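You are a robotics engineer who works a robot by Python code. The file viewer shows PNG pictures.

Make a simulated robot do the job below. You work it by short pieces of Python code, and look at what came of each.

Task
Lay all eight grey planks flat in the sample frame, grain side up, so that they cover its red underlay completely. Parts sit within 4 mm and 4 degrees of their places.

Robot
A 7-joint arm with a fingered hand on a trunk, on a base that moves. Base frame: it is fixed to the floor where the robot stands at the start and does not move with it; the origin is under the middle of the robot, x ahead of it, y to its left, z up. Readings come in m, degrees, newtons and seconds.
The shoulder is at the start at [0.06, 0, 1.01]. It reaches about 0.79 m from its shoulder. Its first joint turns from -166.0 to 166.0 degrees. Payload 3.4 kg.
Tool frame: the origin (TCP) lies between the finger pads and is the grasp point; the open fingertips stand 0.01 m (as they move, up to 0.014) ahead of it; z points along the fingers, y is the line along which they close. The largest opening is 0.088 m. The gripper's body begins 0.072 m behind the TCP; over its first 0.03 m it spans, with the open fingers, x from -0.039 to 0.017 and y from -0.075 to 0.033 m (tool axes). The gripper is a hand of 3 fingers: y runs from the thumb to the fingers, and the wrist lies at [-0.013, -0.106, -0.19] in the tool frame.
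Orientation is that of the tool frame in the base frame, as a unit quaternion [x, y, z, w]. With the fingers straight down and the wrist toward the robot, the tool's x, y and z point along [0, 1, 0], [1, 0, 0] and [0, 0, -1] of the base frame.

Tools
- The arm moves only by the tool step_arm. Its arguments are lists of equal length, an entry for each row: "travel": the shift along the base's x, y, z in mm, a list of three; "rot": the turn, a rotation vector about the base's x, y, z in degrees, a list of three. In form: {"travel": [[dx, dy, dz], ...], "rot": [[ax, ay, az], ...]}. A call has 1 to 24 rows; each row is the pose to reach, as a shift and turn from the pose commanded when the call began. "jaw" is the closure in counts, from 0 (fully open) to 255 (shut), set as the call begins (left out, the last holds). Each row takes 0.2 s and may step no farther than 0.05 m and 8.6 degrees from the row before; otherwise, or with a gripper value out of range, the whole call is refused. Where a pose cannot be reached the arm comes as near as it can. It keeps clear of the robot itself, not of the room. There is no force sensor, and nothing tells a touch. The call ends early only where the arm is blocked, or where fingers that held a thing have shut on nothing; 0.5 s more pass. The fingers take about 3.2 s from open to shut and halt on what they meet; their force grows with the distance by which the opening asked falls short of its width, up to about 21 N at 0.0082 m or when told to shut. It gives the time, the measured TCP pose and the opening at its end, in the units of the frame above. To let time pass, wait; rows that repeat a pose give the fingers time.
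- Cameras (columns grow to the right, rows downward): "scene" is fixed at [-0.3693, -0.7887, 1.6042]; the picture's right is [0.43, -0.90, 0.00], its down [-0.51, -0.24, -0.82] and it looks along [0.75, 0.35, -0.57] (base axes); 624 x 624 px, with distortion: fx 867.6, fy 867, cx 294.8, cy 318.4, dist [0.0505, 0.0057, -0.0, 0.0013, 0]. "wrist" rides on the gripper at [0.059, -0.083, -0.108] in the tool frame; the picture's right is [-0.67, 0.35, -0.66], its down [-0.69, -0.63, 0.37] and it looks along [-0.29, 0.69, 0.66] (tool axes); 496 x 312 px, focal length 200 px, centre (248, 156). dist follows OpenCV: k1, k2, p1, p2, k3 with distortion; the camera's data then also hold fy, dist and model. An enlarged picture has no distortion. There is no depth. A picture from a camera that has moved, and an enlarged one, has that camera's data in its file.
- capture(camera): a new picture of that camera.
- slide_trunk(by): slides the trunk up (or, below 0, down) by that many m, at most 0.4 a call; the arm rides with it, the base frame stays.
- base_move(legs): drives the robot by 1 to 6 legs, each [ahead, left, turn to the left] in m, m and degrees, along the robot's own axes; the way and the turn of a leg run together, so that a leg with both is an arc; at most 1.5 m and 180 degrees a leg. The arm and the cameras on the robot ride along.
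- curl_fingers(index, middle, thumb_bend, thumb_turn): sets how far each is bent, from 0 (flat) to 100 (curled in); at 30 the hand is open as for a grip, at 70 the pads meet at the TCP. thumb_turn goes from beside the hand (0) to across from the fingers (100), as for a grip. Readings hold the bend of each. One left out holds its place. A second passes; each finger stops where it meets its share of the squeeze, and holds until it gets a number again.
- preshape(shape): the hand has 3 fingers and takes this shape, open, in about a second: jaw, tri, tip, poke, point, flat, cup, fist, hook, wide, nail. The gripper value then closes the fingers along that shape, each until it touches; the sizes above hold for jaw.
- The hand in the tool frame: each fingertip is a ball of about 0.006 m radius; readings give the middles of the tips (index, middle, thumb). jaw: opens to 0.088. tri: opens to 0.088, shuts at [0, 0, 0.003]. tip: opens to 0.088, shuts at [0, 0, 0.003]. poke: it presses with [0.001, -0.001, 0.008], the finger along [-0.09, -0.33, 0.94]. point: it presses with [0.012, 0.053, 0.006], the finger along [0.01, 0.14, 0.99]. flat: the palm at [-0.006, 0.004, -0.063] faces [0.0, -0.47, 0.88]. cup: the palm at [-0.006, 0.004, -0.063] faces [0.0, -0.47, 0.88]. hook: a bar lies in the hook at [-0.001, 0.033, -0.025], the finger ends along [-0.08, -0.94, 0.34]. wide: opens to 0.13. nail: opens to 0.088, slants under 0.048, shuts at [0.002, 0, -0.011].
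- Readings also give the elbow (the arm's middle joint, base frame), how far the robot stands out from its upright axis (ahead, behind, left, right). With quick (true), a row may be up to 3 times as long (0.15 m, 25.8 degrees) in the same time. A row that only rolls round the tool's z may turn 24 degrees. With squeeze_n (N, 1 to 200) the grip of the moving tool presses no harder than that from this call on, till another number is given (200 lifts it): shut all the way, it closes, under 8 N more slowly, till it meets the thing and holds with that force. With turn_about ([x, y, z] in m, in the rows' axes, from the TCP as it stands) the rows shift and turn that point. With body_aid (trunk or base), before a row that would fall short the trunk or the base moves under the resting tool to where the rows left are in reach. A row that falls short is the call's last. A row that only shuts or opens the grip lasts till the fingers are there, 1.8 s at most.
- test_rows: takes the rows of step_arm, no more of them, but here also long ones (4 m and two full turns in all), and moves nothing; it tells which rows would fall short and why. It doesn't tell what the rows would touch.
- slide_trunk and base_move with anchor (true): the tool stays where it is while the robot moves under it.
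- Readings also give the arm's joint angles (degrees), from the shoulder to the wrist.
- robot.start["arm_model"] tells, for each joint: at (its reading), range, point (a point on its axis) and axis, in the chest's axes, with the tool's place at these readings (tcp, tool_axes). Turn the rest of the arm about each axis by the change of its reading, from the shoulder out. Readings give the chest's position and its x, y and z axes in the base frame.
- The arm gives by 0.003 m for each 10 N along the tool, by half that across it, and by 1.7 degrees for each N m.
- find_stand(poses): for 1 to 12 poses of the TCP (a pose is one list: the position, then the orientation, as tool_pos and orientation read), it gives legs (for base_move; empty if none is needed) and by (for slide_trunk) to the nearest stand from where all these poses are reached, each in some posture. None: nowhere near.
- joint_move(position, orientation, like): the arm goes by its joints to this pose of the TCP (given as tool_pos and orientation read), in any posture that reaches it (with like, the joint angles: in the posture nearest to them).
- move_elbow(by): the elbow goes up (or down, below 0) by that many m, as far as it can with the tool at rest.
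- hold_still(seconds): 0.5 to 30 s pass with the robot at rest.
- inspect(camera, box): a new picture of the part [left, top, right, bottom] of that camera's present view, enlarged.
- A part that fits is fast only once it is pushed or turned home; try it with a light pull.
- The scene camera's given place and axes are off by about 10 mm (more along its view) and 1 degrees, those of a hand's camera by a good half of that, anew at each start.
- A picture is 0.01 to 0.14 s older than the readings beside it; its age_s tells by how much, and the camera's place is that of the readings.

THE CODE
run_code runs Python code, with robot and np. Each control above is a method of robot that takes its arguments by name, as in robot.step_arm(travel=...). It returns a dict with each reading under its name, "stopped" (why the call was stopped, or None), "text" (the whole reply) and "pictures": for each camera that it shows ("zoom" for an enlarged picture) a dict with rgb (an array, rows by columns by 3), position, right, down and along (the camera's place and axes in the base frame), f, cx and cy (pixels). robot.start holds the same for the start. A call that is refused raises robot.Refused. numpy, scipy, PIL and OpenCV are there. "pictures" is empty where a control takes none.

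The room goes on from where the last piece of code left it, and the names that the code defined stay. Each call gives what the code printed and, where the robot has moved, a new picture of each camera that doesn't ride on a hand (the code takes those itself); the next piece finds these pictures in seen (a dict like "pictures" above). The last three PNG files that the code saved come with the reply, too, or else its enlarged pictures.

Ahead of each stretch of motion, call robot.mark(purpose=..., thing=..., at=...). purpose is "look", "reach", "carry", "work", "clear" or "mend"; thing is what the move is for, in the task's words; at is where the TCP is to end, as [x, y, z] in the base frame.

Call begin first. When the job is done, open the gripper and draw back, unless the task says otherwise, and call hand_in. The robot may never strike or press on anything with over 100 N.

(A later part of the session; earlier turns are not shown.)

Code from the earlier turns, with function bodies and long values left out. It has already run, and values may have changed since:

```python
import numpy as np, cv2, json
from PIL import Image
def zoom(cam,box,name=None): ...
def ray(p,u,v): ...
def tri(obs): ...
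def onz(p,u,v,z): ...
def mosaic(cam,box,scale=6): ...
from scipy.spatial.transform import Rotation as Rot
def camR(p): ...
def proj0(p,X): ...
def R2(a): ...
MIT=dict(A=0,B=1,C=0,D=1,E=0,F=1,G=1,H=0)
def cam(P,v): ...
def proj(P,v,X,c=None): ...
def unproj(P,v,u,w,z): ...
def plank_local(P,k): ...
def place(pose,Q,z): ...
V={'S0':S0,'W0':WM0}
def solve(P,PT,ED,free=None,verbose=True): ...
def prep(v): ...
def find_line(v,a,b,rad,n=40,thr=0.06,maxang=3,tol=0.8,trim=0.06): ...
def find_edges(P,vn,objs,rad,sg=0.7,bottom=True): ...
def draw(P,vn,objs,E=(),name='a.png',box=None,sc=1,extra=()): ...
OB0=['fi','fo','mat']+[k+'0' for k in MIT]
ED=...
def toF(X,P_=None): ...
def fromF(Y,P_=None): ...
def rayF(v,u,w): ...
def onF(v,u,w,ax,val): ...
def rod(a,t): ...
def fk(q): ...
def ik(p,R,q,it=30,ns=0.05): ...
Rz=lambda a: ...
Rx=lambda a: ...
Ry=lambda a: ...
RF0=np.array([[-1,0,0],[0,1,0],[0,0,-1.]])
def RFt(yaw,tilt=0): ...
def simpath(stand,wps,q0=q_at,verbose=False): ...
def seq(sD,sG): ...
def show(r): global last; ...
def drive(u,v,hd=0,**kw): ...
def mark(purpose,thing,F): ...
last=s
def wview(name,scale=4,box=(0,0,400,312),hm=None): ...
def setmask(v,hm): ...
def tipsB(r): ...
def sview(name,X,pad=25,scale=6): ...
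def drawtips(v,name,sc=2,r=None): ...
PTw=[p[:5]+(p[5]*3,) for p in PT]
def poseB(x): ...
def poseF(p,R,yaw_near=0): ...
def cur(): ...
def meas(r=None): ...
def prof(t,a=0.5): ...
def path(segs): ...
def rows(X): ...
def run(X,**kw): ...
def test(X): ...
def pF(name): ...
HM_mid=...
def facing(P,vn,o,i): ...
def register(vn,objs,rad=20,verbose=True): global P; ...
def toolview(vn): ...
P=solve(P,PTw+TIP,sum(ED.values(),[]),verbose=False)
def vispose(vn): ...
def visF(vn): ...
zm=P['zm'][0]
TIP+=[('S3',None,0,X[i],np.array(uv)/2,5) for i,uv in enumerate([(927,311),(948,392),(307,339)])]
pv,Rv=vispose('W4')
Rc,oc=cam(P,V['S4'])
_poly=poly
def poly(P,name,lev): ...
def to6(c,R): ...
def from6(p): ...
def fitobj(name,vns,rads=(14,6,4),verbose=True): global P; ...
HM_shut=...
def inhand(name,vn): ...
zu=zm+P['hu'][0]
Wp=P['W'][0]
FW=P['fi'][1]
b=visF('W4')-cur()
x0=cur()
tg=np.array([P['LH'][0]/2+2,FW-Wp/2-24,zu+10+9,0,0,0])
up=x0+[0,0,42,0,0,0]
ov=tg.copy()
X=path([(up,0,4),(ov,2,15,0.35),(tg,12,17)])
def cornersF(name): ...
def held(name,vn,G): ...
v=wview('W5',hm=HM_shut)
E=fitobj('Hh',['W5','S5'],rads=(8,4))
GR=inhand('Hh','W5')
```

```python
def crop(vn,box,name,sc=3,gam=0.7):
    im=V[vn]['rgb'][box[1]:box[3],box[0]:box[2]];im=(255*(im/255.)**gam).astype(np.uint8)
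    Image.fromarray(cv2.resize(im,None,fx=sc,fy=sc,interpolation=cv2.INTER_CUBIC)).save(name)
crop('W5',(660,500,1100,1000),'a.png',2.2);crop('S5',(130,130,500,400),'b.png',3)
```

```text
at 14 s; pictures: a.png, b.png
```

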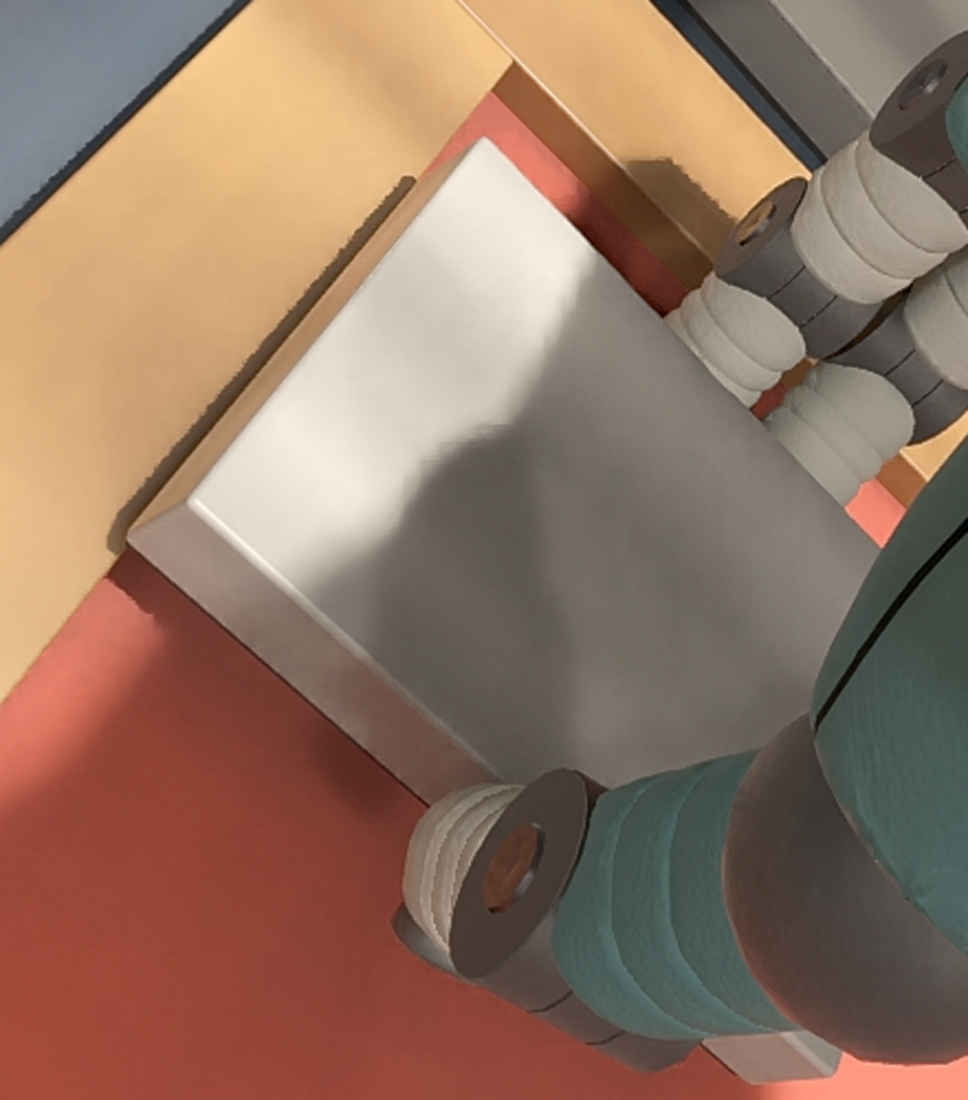

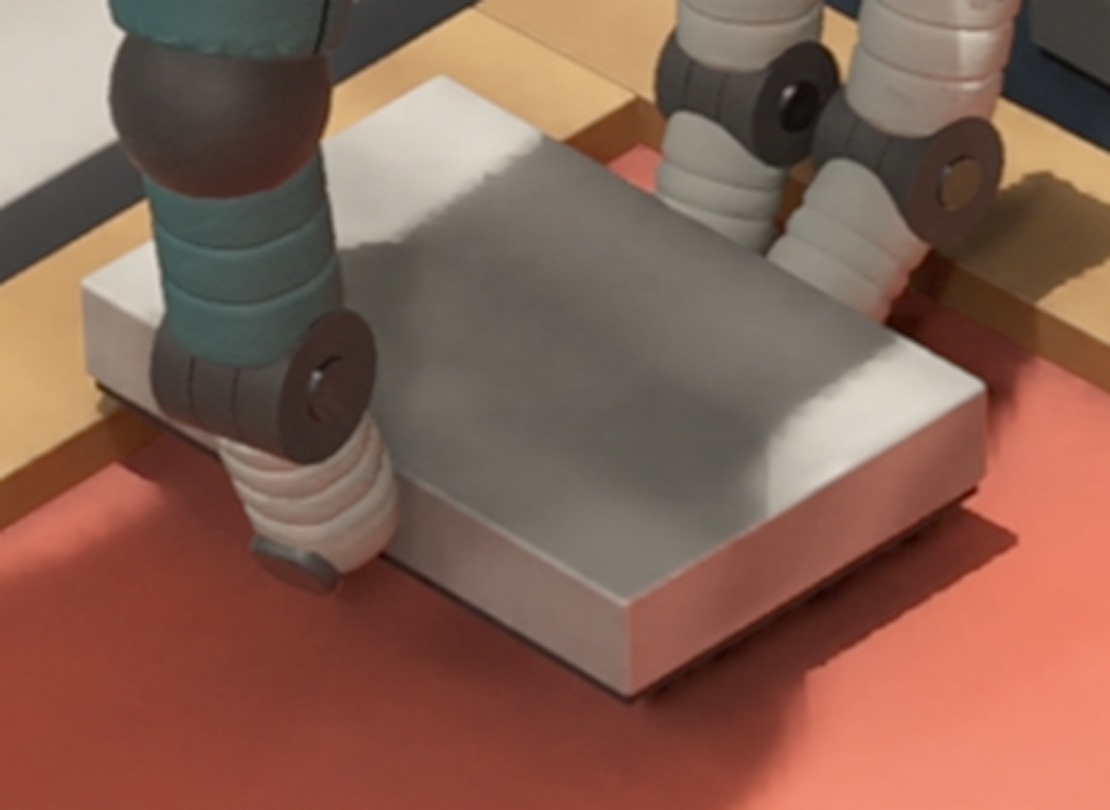

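```python
P['bk']=np.array([1.5])
def poly(P,name,lev):
    if name[0] in MIT and len(P['p'+name])==6:
        p=P['p'+name];Q=np.c_[plank_local(P,name[0]),np.full(4,P['t'][0]*(lev-0.5))]
        return Q@(Rz(p[2])@Rx(p[4])@Ry(p[5])).T+[p[0],p[1],p[3]]
    X=_poly(P,name,lev)
    if name=='mat' or (name=='fo' and not lev): X[:,2]-=P['bk'][0]
    elif name[0] in MIT and name[1:]!='0': X[:,2]+=P['bk'][0]
    return X
def cornersF(name): 
    print(name,'top',toF(poly(P,name,1)).round(1).tolist(),'yaw',round((P['p'+name][2]-P['fr'][2]+90)%180-90,2),'| underside over underlay',(poly(P,name,0)[:,2]-P['zm'][0]-P['hu'][0]-P['bk'][0]).round(1))
GLOB=['sr','sp','wr','wp','zm','t','hf','hu','bk','W','k','fr','fi','fo','mat']+['L'+k for k in MIT]+['p'+k+'0' for k in MIT]
P=solve(P,PTw+TIP,sum(ED.values(),[])+E,free=GLOB+['eW%d'%i for i in range(6)]+['pHh'])
cornersF('Hh');print(visF('W5'),cur())
```

```text
rms 0.24571438698962375
sr [ 0.55 -0.11  0.3 ] +- [0.02 0.02 0.07]
sp [-5.91  5.98 -3.19] +- [0.91 1.13 0.81]
wr [-0.31 -0.39 -0.16] +- [0.07 0.06 0.07]
wp [-2.79 -0.3  -5.04] +- [0.36 0.4  0.44]
zm [773.77] +- [0.45]
t [9.85] +- [0.05]
hf [15.79] +- [0.1]
hu [10.25] +- [0.12]
bk [1.94] +- [0.17]
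W [44.4] +- [0.06]
k [0.67] +- [0.]
fr [ 476.09 -142.05 -106.64] +- [0.6  0.43 0.07]
fi [331.93 180.9 ] +- [0.39 0.22]
fo [-21.72 352.87 -21.49 202.7 ] +- [0.07 0.35 0.1  0.24]
mat [-158.59  490.43  -31.71  387.82    0.09] +- [0.3  0.5  1.5  0.52 0.04]
LA [189.8] +- [0.24]
LB [184.96] +- [0.28]
LC [99.82] +- [0.17]
LD [155.11] +- [0.22]
LE [149.76] +- [0.19]
LF [124.79] +- [0.21]
LG [104.51] +- [0.16]
LH [69.38] +- [0.13]
pA0 [596.8  -63.59 -16.44] +- [0.7  0.54 0.11]
pB0 [ 655.22 -133.38  -16.76] +- [0.65 0.54 0.09]
pC0 [ 794.89 -210.03  -97.83] +- [0.69 0.63 0.19]
pD0 [ 693.92 -277.81   71.27] +- [0.57 0.5  0.12]
pE0 [ 738.   -359.37 -108.35] +- [0.57 0.52 0.14]
pF0 [ 700.51 -591.05 -106.76] +- [0.54 0.48 0.14]
pG0 [ 611.52 -574.87   73.27] +- [0.46 0.39 0.11]
pH0 [ 488.27 -569.63 -154.29] +- [0.39 0.3  0.13]
eW0 [ 0.69  0.15 -0.1  -0.07 -0.    0.09] +- [0.39 0.37 0.31 0.06 0.06 0.06]
eW1 [ 0.14 -0.43  0.44  0.01  0.06 -0.09] +- [0.36 0.41 0.41 0.07 0.07 0.06]
eW2 [-1.3   0.13 -0.05 -0.01  0.01 -0.03] +- [0.3  0.29 0.26 0.07 0.06 0.06]
eW3 [ 0.12  0.46  0.07  0.   -0.   -0.  ] +- [0.29 0.29 0.25 0.07 0.06 0.06]
eW4 [ 0.16  0.36  0.02 -0.01 -0.01  0.  ] +- [0.32 0.31 0.28 0.08 0.06 0.06]
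eW5 [-0.11 -0.09 -0.    0.08 -0.06  0.02] +- [0.4  0.35 0.25 0.06 0.06 0.06]
pHh [ 595.17 -212.81 -107.44  798.53    0.02    1.03] +- [0.57 0.45 0.19 0.44 0.18 0.18]
Hh top [[-1.2, 112.6, 804.1], [68.1, 111.7, 802.8], [68.8, 156.1, 802.8], [-0.6, 157.0, 804.1]] yaw -0.81 | underside over underlay [8.2 7.  7.  8.3]
[ 34.596  136.2914 802.3978  -0.1309  -0.0237  -0.0885] [ 36.2179 133.7908 800.9898   0.1048  -0.       0.    ]
at 14 s; pictures: none, as the robot has not moved
```

```python
zm=P['zm'][0];zu=zm+P['hu'][0];Wp=P['W'][0];FW=P['fi'][1]
b=visF('W5')-cur()
x0=cur();x1=x0+[2.0,4,0,0.8,0,0];x2=x1+[0,0,-7.7,0,0,0]
run(path([(x1,0,2),(x2,0,4)]))
run(cur()[None],jaw=108)
print(last['fingertips'])
REF=['fo','fi','A0','B0','C0','D0','E0','F0','G0','mat']
v=wview('W6',hm=HM_mid);register('W6',REF,rad=14)
b=visF('W6')-cur();print('vis-cmd',b.round(2))
held('H1','W6',GR);P['pH1']=P['pH1'][:3]
sview('S6',np.r_[poly(P,'H1',1),tipsB(last)],pad=25)
E=fitobj('H1',['W6','S6'],rads=(8,4));cornersF('H1')
draw(P,'W6',['H1','fi'],E,name='a.png',box=(600,450,1250,1100),sc=1.5);draw(P,'S6',['H1','fi'],E,name='b.png',sc=1.3)
```

```text
t 15.0 stop None F [ 39.8 139.8 794.9] yaw,ry,rx [ 0.79 -0.07  0.09] w 0.0381 q [-1.7, 39.5, 20.1, 119.4, 54.9, -25.0, -46.6] chest 1.0694
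   tips [[34.7, 163.6, 792.0], [49.5, 164.0, 790.8], [39.9, 111.6, 793.0]] [54.0, 53.0, 52.0, 100.0]
   meas-cmd [ 1.58  1.97  1.61 -0.11  0.09 -0.07]
t 16.3 stop None F [ 39.8 139.8 795. ] yaw,ry,rx [ 0.79 -0.16  0.02] w 0.051 q [-1.7, 39.5, 20.1, 119.4, 54.9, -25.0, -46.6] chest 1.0694
   tips [[34.2, 170.6, 790.8], [48.9, 172.0, 791.3], [40.4, 107.0, 791.9]] [47.0, 47.0, 47.0, 100.0]
   meas-cmd [ 1.58  1.97  1.71 -0.11  0.02 -0.16]
[[0.0052, 0.0309, 0.0042], [-0.0095, 0.0321, 0.0037], [-0.0001, -0.0328, 0.0031]]
mount [  58.66  -84.47 -107.3 ] [ 0.12  0.02 -0.03]
rms 0.18313448349779538
eW6 [ 1.44  0.54  0.05 -0.03 -0.08 -0.07] +- [0.04 0.03 0.05 0.02 0.02 0.02]
vis-cmd [ 0.34  1.71  1.96 -0.16 -0.02 -0.15]
rms 0.23651480480219195
pH1 [ 596.75 -217.64 -106.52] +- [0.06 0.05 0.15]
H1 top [[3.2, 115.0, 795.8], [72.6, 115.1, 795.8], [72.5, 159.5, 795.8], [3.1, 159.4, 795.8]] yaw 0.12 | underside over underlay [0. 0. 0. 0.]
at 16 s; pictures: scene, a.png, b.png
```

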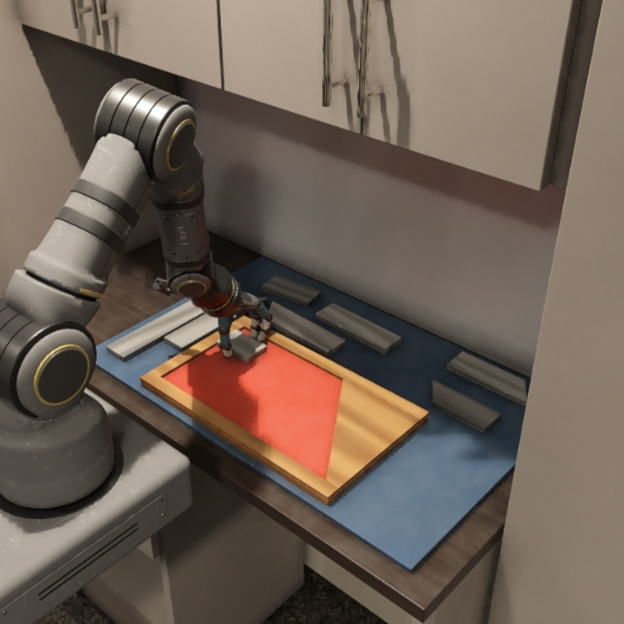

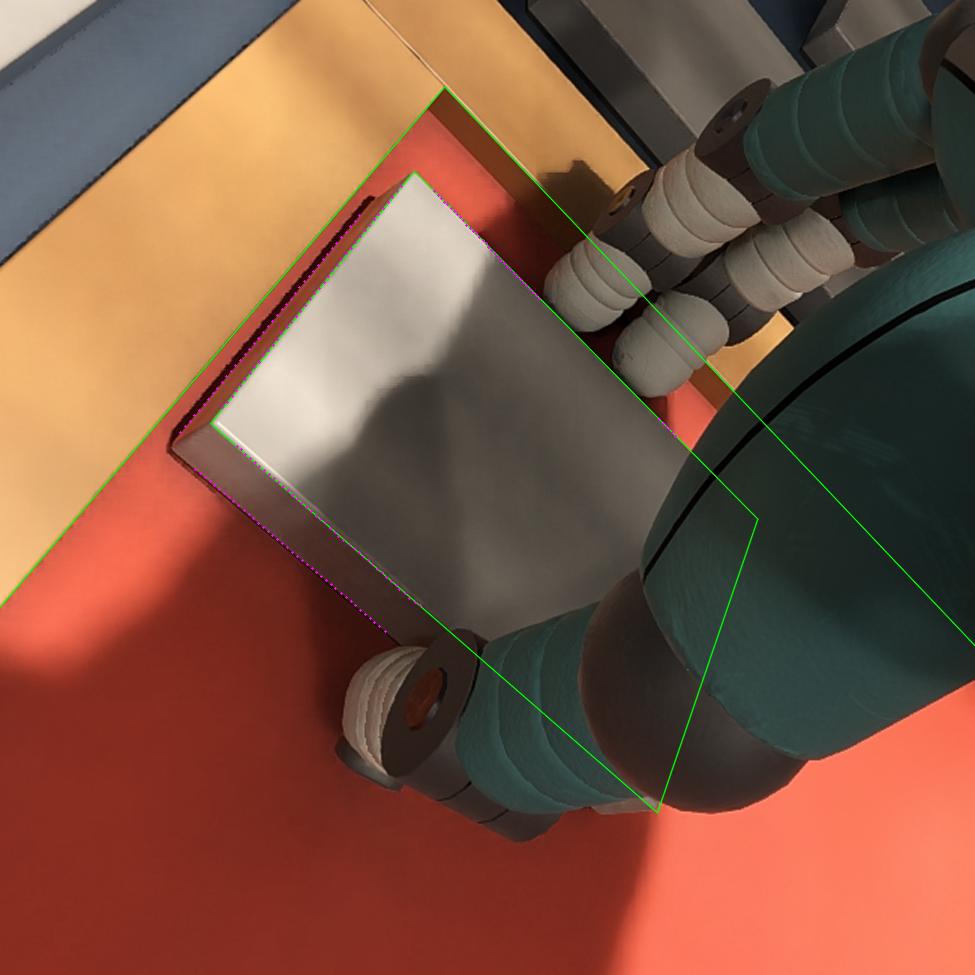

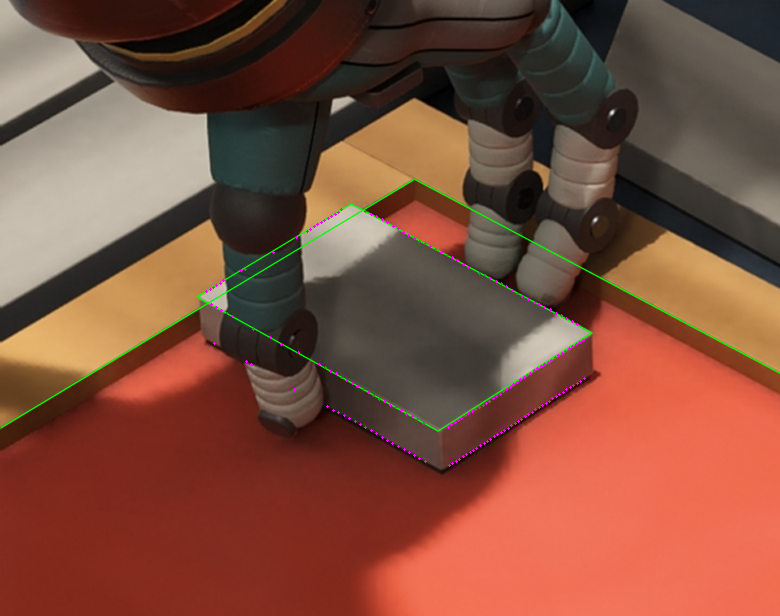

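```python
def RFx(x): return Rx(x[4])@Ry(x[5])@Rz(x[3])@RF0
def tcp_for(loc,tgt,yaw,rx,b=np.zeros(6),ry=0):
    x=np.array([0,0,0,yaw,rx,ry],float);x[:3]=np.array(tgt)-RFx(x)@loc-b[:3];return x
def tipsF(vn):
    x=visF(vn);return x[:3]+np.array(V[vn]['r']['fingertips'])*1000@RFx(x).T
th=np.array(last['fingertips'][2])*1000;print(tipsF('W6')-[0,0,zu])
x1=tcp_for(th,[40.8,107.5,zu+8.2],0.9,9,b);x2=tcp_for(th,[37.6,FW-Wp-6.5+0.8,zu+8.2],0.9,9,b)
mark('work','shortest square-ended grey plank',x2[:3])
run(path([(x1,0,3),(x2,2,9,0.3)]))
v=wview('W7',hm=HM_mid);register('W7',['A0','B0','C0','D0','E0','F0','G0','mat','fo','fi'],rad=14)
b=visF('W7')-cur();print('vis-cmd',b.round(2),tipsF('W7')-[0,0,zu])
def setF(name,u,v,yaw=0): P['p'+name]=np.r_[fromF([u,v]),yaw+P['fr'][2]]
setF('H2',35.2,FW-Wp/2-.3)
sview('S7',np.r_[poly(P,'H2',1),tipsB(last)],pad=25)
E=fitobj('H2',['W7','S7'],rads=(8,4));cornersF('H2')
draw(P,'W7',['H2','fi'],E,name='a.png',box=(600,450,1250,1100),sc=1.5);draw(P,'S7',['H2','fi','fo'],E,name='b.png',sc=1.3)
```

```text
[[ 32.9655 170.3311   6.9958]
 [ 47.6473 171.7216   7.5342]
 [ 39.0875 106.7054   8.1298]]
t 18.8 stop None F [ 37.  162.4 799.8] yaw,ry,rx [ 0.76 -0.21  8.81] w 0.0517 q [0.6, 42.7, 23.0, 119.3, 41.3, -35.0, -36.3] chest 1.0694
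   tips [[31.4, 193.5, 800.4], [46.1, 194.8, 801.1], [37.5, 130.5, 791.7]] [47.0, 47.0, 46.0, 100.0]
   meas-cmd [ 0.34  1.41  1.34 -0.14 -0.19 -0.21]
mount [  58.69  -83.17 -107.33] [-0.02  0.02  0.09]
rms 0.2494996394090839
eW7 [ 0.71  0.09  0.1  -0.06  0.07  0.03] +- [0.1  0.03 0.07 0.02 0.03 0.02]
vis-cmd [-0.15  1.96  1.87 -0.18 -0.22 -0.26] [[ 30.9367 194.0798  16.8375]
 [ 45.6181 195.3605  17.6096]
 [ 37.0271 131.0245   8.2394]]
rms 0.1979252418199292
pH2 [ 617.75 -220.94 -106.59] +- [0.06 0.05 0.15]
H2 top [[0.4, 136.1, 795.8], [69.7, 136.1, 795.8], [69.7, 180.5, 795.8], [0.3, 180.5, 795.8]] yaw 0.05 | underside over underlay [0. 0. 0. 0.]
at 19 s; pictures: scene, a.png, b.png
```

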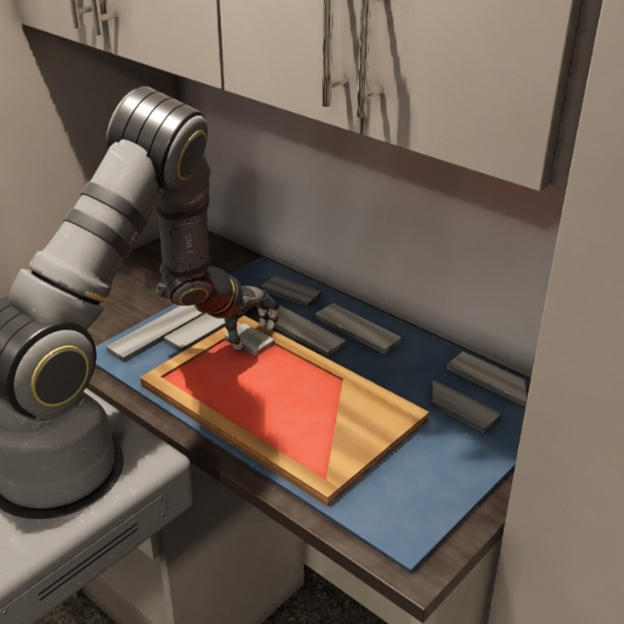

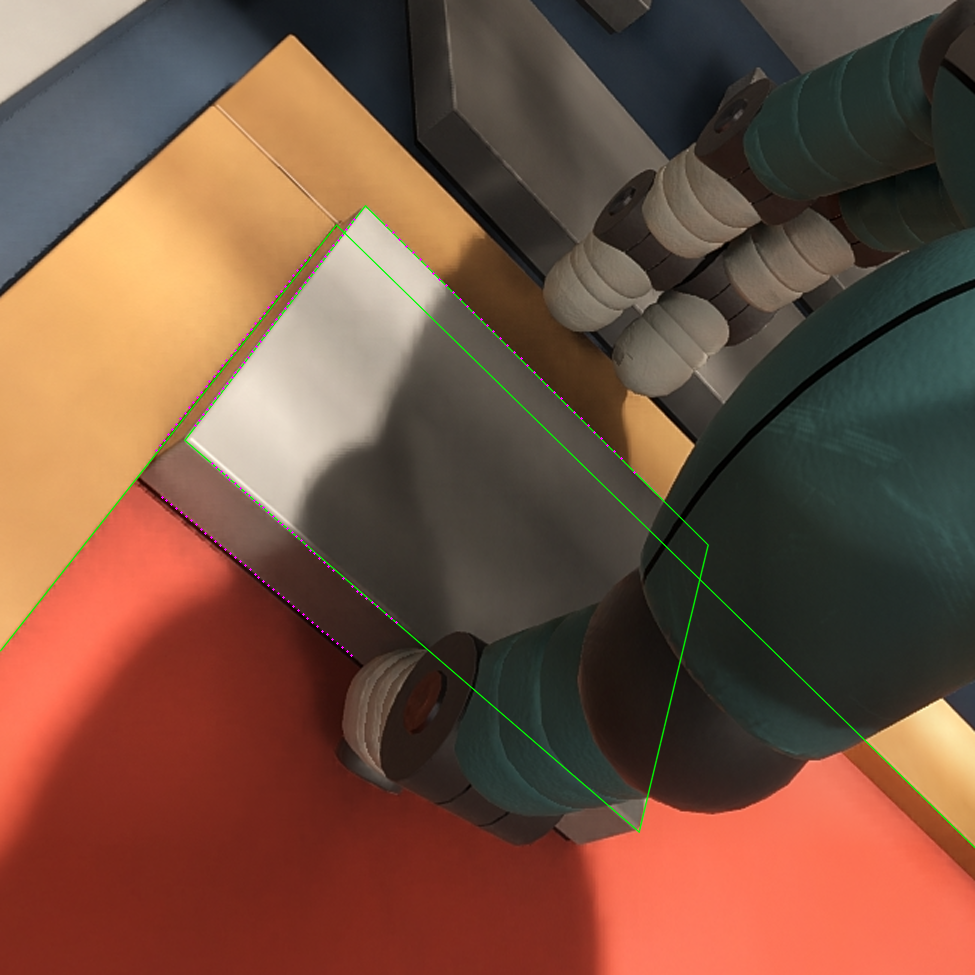

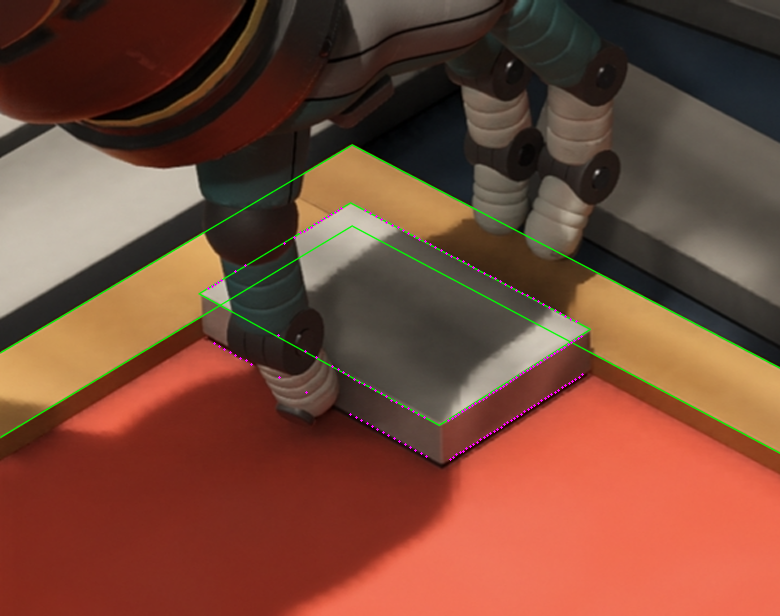

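```python
REF=['fo','fi','A0','B0','C0','D0','E0','F0','G0','mat','H2']
NV=[8]
def look(hm,rad=14,ref=None):
    global b,vn
    vn='W%d'%NV[0];NV[0]+=1
    wview(vn,hm=hm);register(vn,ref or REF,rad=rad)
    b=visF(vn)-cur();print(vn,'vis',visF(vn).round(2),'vis-cmd',b.round(2));return vn
d=pF('D0');print(d)
tg=np.array([d[0],d[1],zm+27,d[2]-180,0,0]);tg[:3]-=b[:3]
mark('reach','slant-ended grey plank for the far row',[d[0],d[1],zm+9.5])
x0=cur();up=x0+[0,-3,22,0,0,0];ov=tg.copy();ov[2]=up[2]-3
run(path([(up,0,3),(ov,2,8),(tg,6,9)]))
look(HM_mid);print(tipsF(vn)-[0,0,zm]);cornersF('D0');cornersF('E0')
draw(P,vn,REF,name='a.png',sc=0.8)
for sg in(1,-1):
    print(sg);test(path([(cur()+[0,0,25,0,0,0],0,4),([150,135,zu+18,180*sg],0,24,0.1)]))
```

```text
[ 67.7001 247.5855 177.9048]
t 21.0 stop None F [ 68.6 246.6 799.2] yaw,ry,rx [-2.17 -0.16  0.02] w 0.0508 q [-5.6, 49.4, 9.2, 93.4, 92.6, -13.9, -85.9] chest 1.069
   tips [[64.6, 277.7, 795.0], [79.3, 278.3, 795.5], [67.5, 214.6, 796.3]] [47.0, 47.0, 47.0, 99.0]
   meas-cmd [ 0.77  0.96  0.3  -0.07  0.02 -0.16]
mount [  60.01  -82.81 -108.71] [ 0.1  -0.06  0.08]
rms 0.23411936737610564
eW8 [ 1.03 -0.97 -0.17  0.19  0.17  0.05] +- [0.03 0.02 0.04 0.02 0.03 0.02]
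W8 vis [ 67.87 248.02 800.76  -2.19  -0.3   -0.08] vis-cmd [ 0.02  2.4   1.85 -0.1  -0.3  -0.08]
[[ 63.8577 279.0788  22.6139]
 [ 78.5921 279.7185  23.1314]
 [ 66.7467 216.0298  24.2455]]
D0 top [[146.0, 266.9, 783.6], [-23.9, 273.1, 783.6], [4.2, 227.7, 783.6], [144.4, 222.6, 783.6]] yaw -2.1 | underside over underlay [-12.2 -12.2 -12.2 -12.2]
E0 top [[57.7, 293.2, 783.6], [207.4, 288.8, 783.6], [208.7, 333.1, 783.6], [59.0, 337.6, 783.6]] yaw -1.71 | underside over underlay [-12.2 -12.2 -12.2 -12.2]
1
would fall short: row 7, 8, 9, 10, 11, 12, 13, 14, 15, 16, 17, 18, 19, 20, 21, 22, 23 (row 7: joint 7 at its end (1 is at the shoulder); short by 0.005 m and 7.0 degrees; another posture of the arm reaches the last pose; with body_aid the robot looks for a place from which the rows are in reach)
fingertips at the last pose, as now bent (base frame): [[0.533, -0.321, 0.799], [0.536, -0.307, 0.798], [0.595, -0.335, 0.8]]
-1
every row is in reach
fingertips at the last pose, as now bent (base frame): [[0.533, -0.321, 0.799], [0.536, -0.307, 0.798], [0.595, -0.335, 0.8]]
at 21 s; pictures: scene, a.png
```

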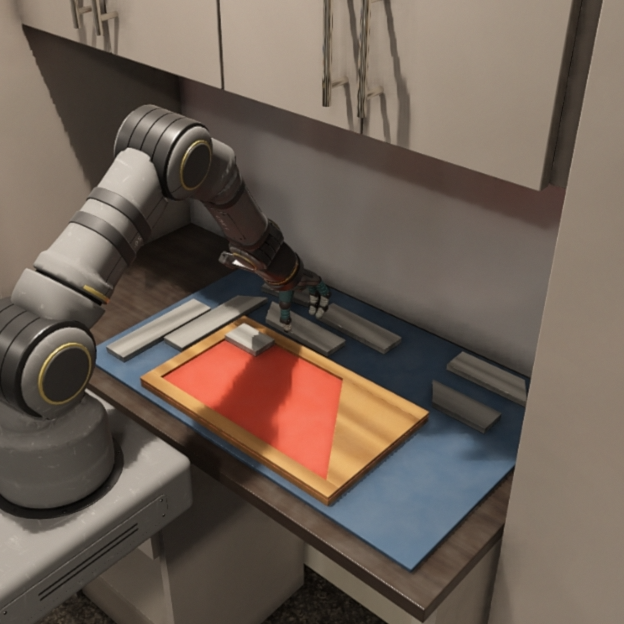

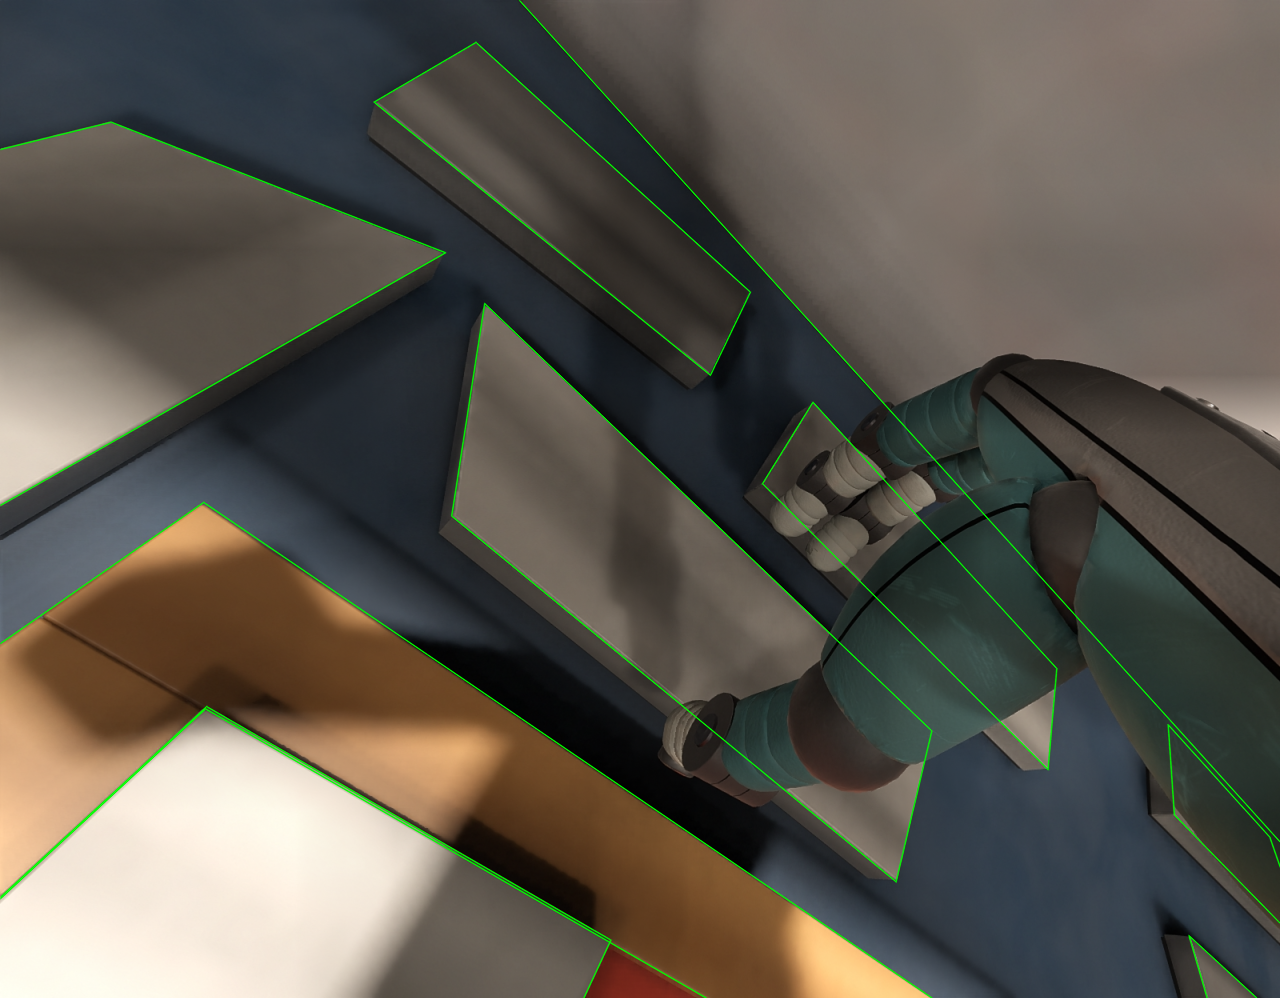

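```python
tg=np.array([d[0],d[1]-0.1,zm+9.7,d[2]-180,0,0]);tg[:4]-=b[:4]
run(path([(tg,0,4)]))
run(cur()[None],jaw=255,squeeze_n=12)
print(last['fingertips'])
REF.remove('D0');look(HM_shut)
P['pDg']=np.r_[P['pD0'],zm+5,0,0]
def slook(name,pad=20):
    sn='S'+vn[1:];sview(sn,np.r_[poly(P,name,1),tipsB(last)],pad=pad);return sn
def both(name,rads=(8,4),also=('fi',)):
    sn=slook(name);E=fitobj(name,[vn,sn],rads=rads);cornersF(name)
    draw(P,vn,[name,*also],E,name='a.png',box=(300,200,1400,1248),sc=0.9);draw(P,sn,[name,*also],E,name='b.png',sc=1)
    return E
E=both('Dg');GR=inhand('Dg',vn)
```

```text
t 22.2 stop None F [ 68.2 246.6 782.6] yaw,ry,rx [-2.17 -0.16  0.02] w 0.0508 q [-7.2, 52.0, 7.1, 92.4, 85.8, -12.9, -78.1] chest 1.069
   tips [[64.2, 277.6, 778.4], [78.9, 278.3, 778.9], [67.1, 214.6, 779.7]] [47.0, 47.0, 47.0, 99.0]
   meas-cmd [ 0.52  1.48  0.98 -0.17  0.02 -0.16]
t 23.4 stop None F [ 68.2 246.6 782.3] yaw,ry,rx [-2.17 -0.16  0.02] w 0.0394 q [-7.2, 52.1, 7.1, 92.4, 85.7, -12.8, -77.9] chest 1.069
   tips [[63.8, 271.4, 778.9], [78.3, 272.2, 779.5], [67.1, 221.2, 780.5]] [53.0, 52.0, 52.0, 100.0]
   meas-cmd [ 0.52  1.48  0.68 -0.17  0.02 -0.16]
[[0.0053, 0.0247, 0.0034], [-0.0091, 0.026, 0.0028], [0.0001, -0.0254, 0.0018]]
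mount [  59.16  -82.21 -107.4 ] [0.17 0.04 0.07]
rms 0.4176991065840746
eW9 [ 0.11 -0.96  0.48  0.03  0.06  0.06] +- [0.03 0.02 0.04 0.02 0.03 0.01]
W9 vis [ 68.38 247.58 782.99  -2.18  -0.22  -0.11] vis-cmd [ 0.7   2.49  1.37 -0.18 -0.22 -0.11]
rms 0.1289557258483843
pDg [ 693.56 -277.65   71.35  778.67   -0.11    0.09] +- [0.1  0.06 0.07 0.09 0.17 0.08]
Dg top [[145.9, 266.6, 783.8], [-23.9, 272.6, 783.5], [4.2, 227.2, 783.4], [144.4, 222.3, 783.7]] yaw -2.01 | underside over underlay [-12.1 -12.3 -12.4 -12.1]
in hand [ 0.72 -0.4   4.32] [-179.84    0.02    0.32]
at 23 s; pictures: scene, a.png, b.png
```

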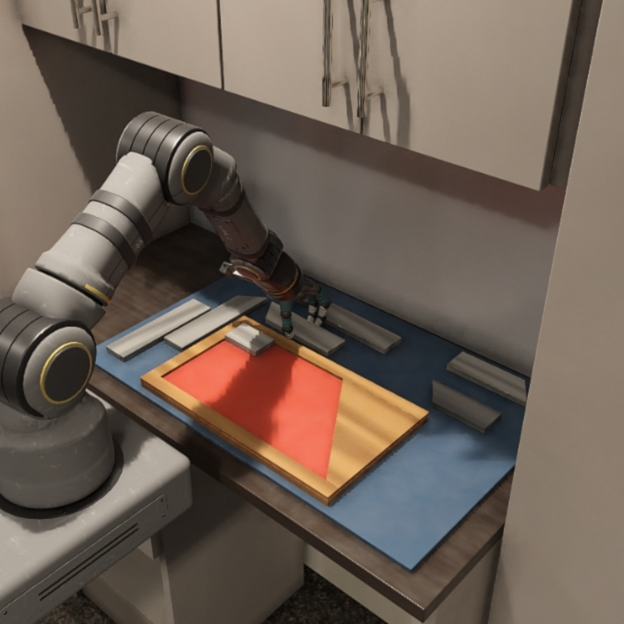

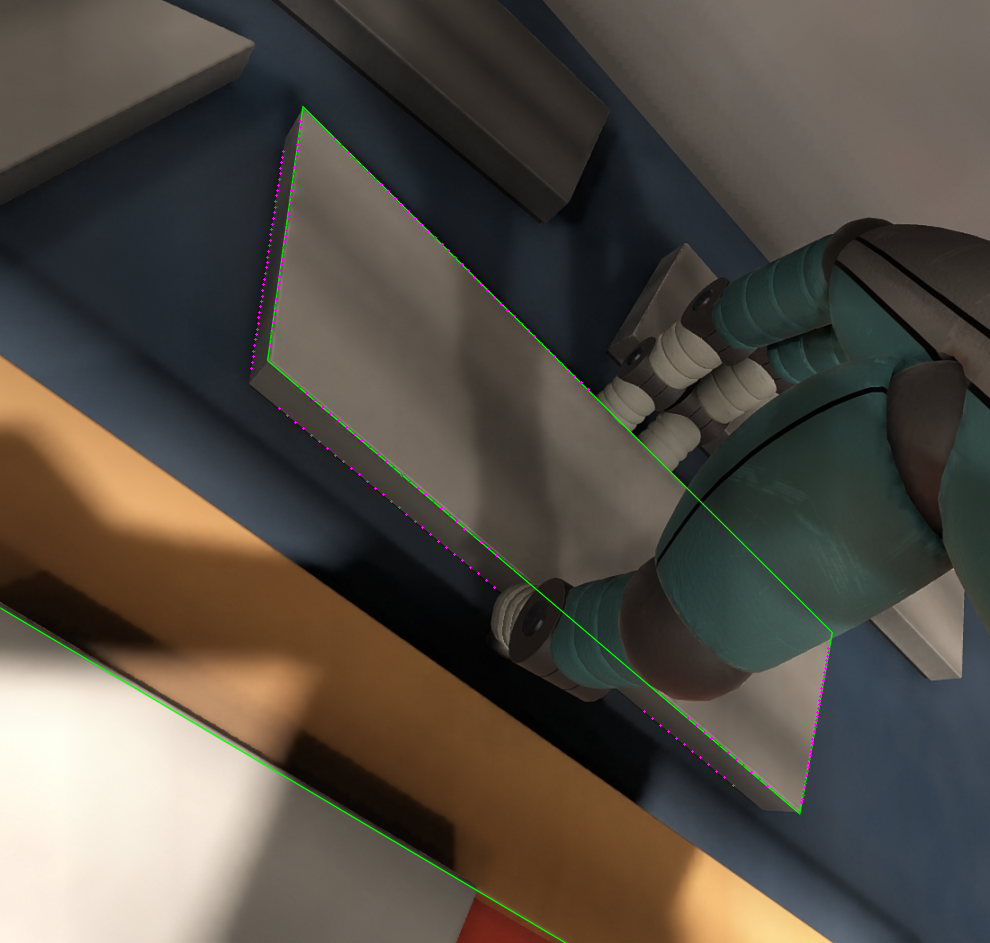

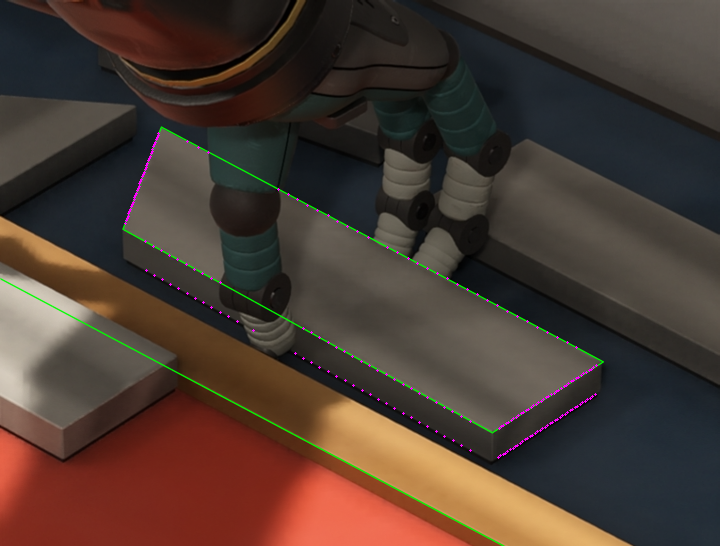

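```python
print(P['k'],[ (a,c,round(P['fi'][0]-P['k'][0]*(FW-Wp*(i+.5))-P['L'+a][0]-P['L'+c][0],2)) for i,(a,c) in enumerate(['HD','EG','CB','AF'])])
tg=np.array([69.7+4+P['LD'][0]/2-0.7,FW-Wp/2-20,zu+11.3+11,-180,0,0]);tg[:3]-=b[:3]
mark('carry','slant-ended grey plank for the far row',tg[:3]-[0,0,10])
up=cur()+[0,0,42,0,0,0]
run(path([(up,0,4)]))
ov=tg.copy();ov[2]=up[2]
X=path([(ov,0,24,0.12),(tg,20,24)]);test(X)
if last['width']>0.035: run(X)
print(toF(np.array(last['elbow'])*1000),last['fingertips'])
look(HM_shut,rad=20);held('Dh',vn,GR);E=both('Dh',rads=(14,8,4));GR=inhand('Dh',vn)
```

```text
[0.67] [('H', 'D', np.float64(1.11)), ('E', 'G', np.float64(1.08)), ('C', 'B', np.float64(0.3)), ('A', 'F', np.float64(0.25))]
t 24.7 stop None F [ 67.8 247.  824.5] yaw,ry,rx [-2.17 -0.16  0.02] w 0.0389 q [-2.6, 45.9, 12.8, 94.7, 100.0, -16.0, -94.8] chest 1.069
   tips [[63.4, 271.8, 821.1], [77.9, 272.6, 821.7], [66.4, 220.3, 821.9]] [53.0, 52.0, 53.0, 100.0]
   meas-cmd [ 0.09  1.88  0.88 -0.17  0.02 -0.16]
every row is in reach
fingertips at the last pose, as now bent (base frame): [[0.54, -0.323, 0.802], [0.543, -0.31, 0.802], [0.591, -0.333, 0.803]]
t 30.0 stop None F [150.2 138.2 805. ] yaw,ry,rx [-179.87    0.07   -0.09] w 0.0388 q [15.5, 72.9, 38.8, 57.7, 149.9, -96.8, 18.7] chest 1.0697
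   tips [[155.5, 113.5, 801.6], [141.1, 112.2, 802.3], [150.8, 164.8, 801.4]] [53.0, 52.0, 53.0, 100.0]
   meas-cmd [ 0.31  1.99  0.04  0.13 -0.09  0.07]
[ 221.1974  -32.0929 1122.5   ] [[0.0053, 0.0247, 0.0034], [-0.0091, 0.026, 0.0028], [0.0007, -0.0266, 0.0036]]
mount [  59.41  -82.56 -109.6 ] [ 0.05 -0.   -0.15]
rms 0.5048628227297096
eW10 [ 0.97  0.8  -0.75 -0.13  0.07  0.07] +- [0.04 0.09 0.1  0.03 0.04 0.03]
W10 vis [ 150.34  138.21  806.88 -179.66   -0.08   -0.07] vis-cmd [ 0.49  2.    1.93  0.34 -0.08 -0.07]
rms 0.3079799532345155
pDh [ 565.96 -326.91 -106.89  802.64    0.27    0.29] +- [0.06 0.07 0.07 0.06 0.17 0.06]
Dh top [[73.8, 117.2, 807.8], [243.7, 116.4, 807.0], [214.2, 160.9, 807.4], [74.0, 161.5, 808.1]] yaw -0.25 | underside over underlay [12.  11.2 11.5 12.2]
in hand [ 1.04 -0.84  4.25] [179.41  -0.35  -0.35]
at 30 s; pictures: scene, a.png, b.png
```

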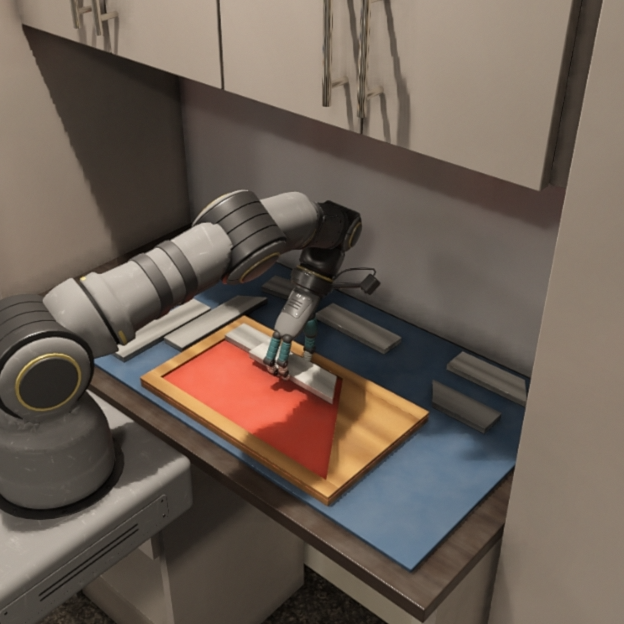

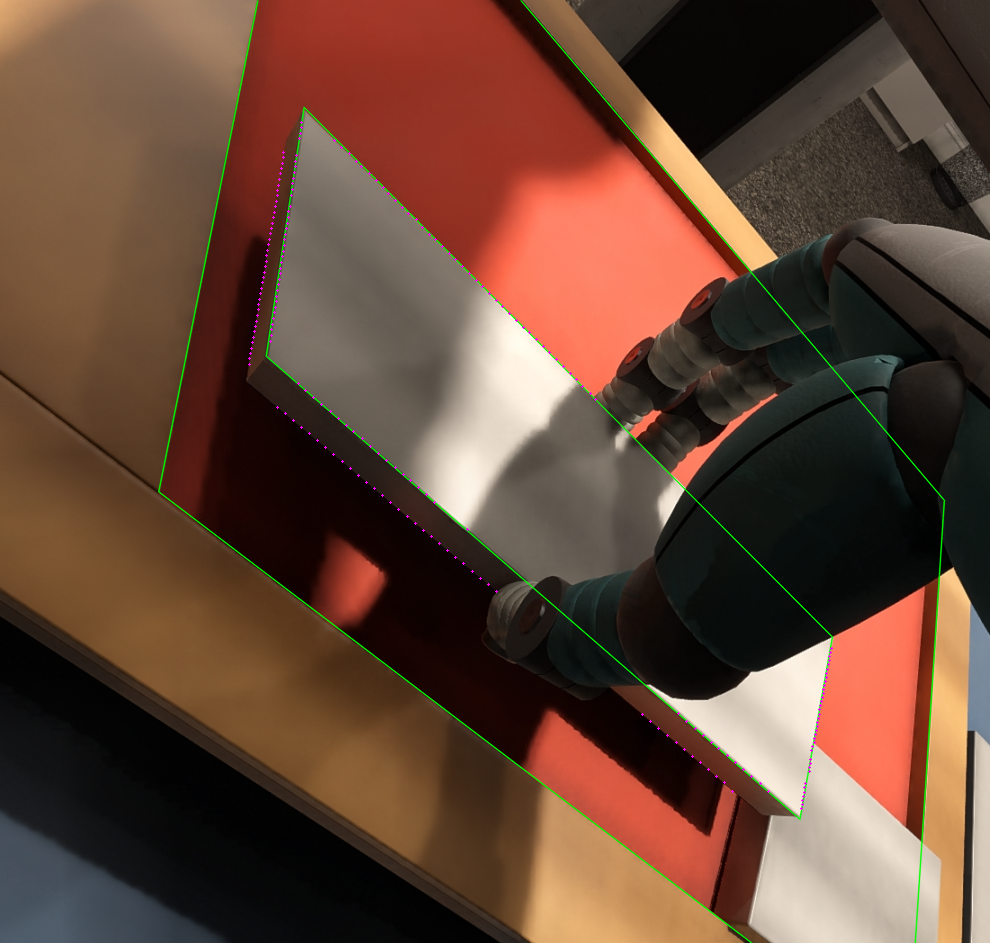

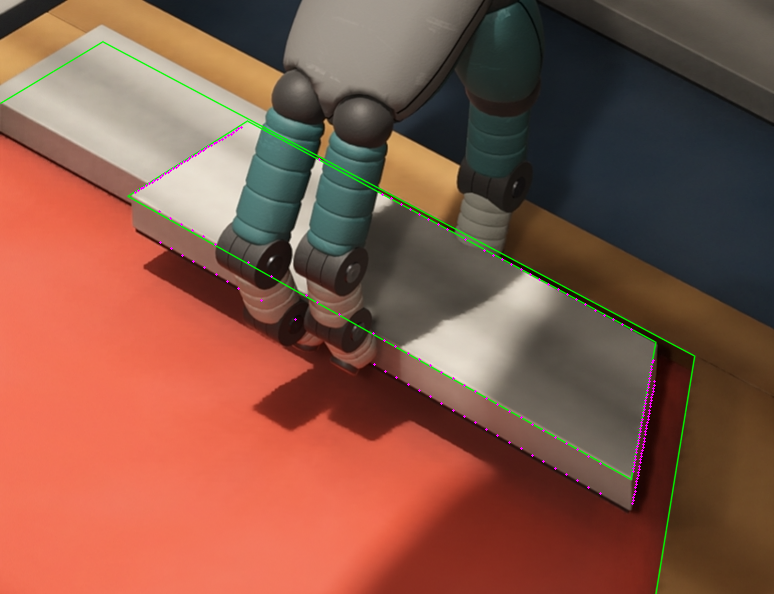

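```python
x0=cur();x1=x0+[-1.6,1,0,0.2,0,0];x2=x1+[0,0,-11.9,0,0,0]
run(path([(x1,0,2),(x2,0,4)]))
run(cur()[None],jaw=108)
print(last['fingertips'])
look(HM_mid);held('D1',vn,GR);P['pD1']=P['pD1'][:3];E=both('D1',also=('fi','H2'));print(tipsF(vn)-[0,0,zu])
```

```text
t 31.4 stop None F [149.5 138.8 794.3] yaw,ry,rx [-179.87    0.07   -0.09] w 0.0388 q [14.7, 74.9, 38.4, 55.9, 149.4, -96.3, 18.4] chest 1.0697
   tips [[154.9, 114.2, 790.9], [140.5, 112.8, 791.6], [150.2, 165.4, 790.7]] [53.0, 52.0, 54.0, 100.0]
   meas-cmd [ 1.3   1.64  1.24 -0.07 -0.09  0.07]
t 32.6 stop None F [149.3 139.  793.9] yaw,ry,rx [-179.87    0.14   -0.18] w 0.0488 q [14.6, 75.1, 38.4, 55.7, 149.4, -96.3, 18.4] chest 1.0697
   tips [[154.2, 107.8, 791.2], [140.0, 108.5, 791.9], [150.1, 170.9, 791.9]] [47.0, 47.0, 49.0, 99.0]
   meas-cmd [ 1.05  1.77  0.84 -0.07 -0.18  0.14]
[[0.0048, 0.0312, 0.0028], [-0.0094, 0.0305, 0.0021], [0.0009, -0.0319, 0.0019]]
mount [  58.85  -83.51 -107.21] [ 0.17 -0.02  0.04]
rms 0.6412172301638913
eW11 [ 0.16  0.92  0.24 -0.15  0.01  0.24] +- [0.04 0.08 0.09 0.03 0.04 0.03]
W11 vis [ 148.73  139.54  794.22 -179.68    0.01    0.  ] vis-cmd [0.47 2.34 1.17 0.12 0.01 0.  ]
rms 0.4724205418226424
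pD1 [ 567.41 -325.9  -106.4 ] +- [0.06 0.06 0.06]
D1 top [[72.5, 117.6, 795.8], [242.5, 118.3, 795.8], [212.6, 162.6, 795.8], [72.4, 162.0, 795.8]] yaw 0.24 | underside over underlay [0. 0. 0. 0.]
[[153.703  108.3727   7.3901]
 [139.4994 108.993    8.0913]
 [149.4501 171.4496   8.3059]]
at 33 s; pictures: scene, a.png, b.png
```

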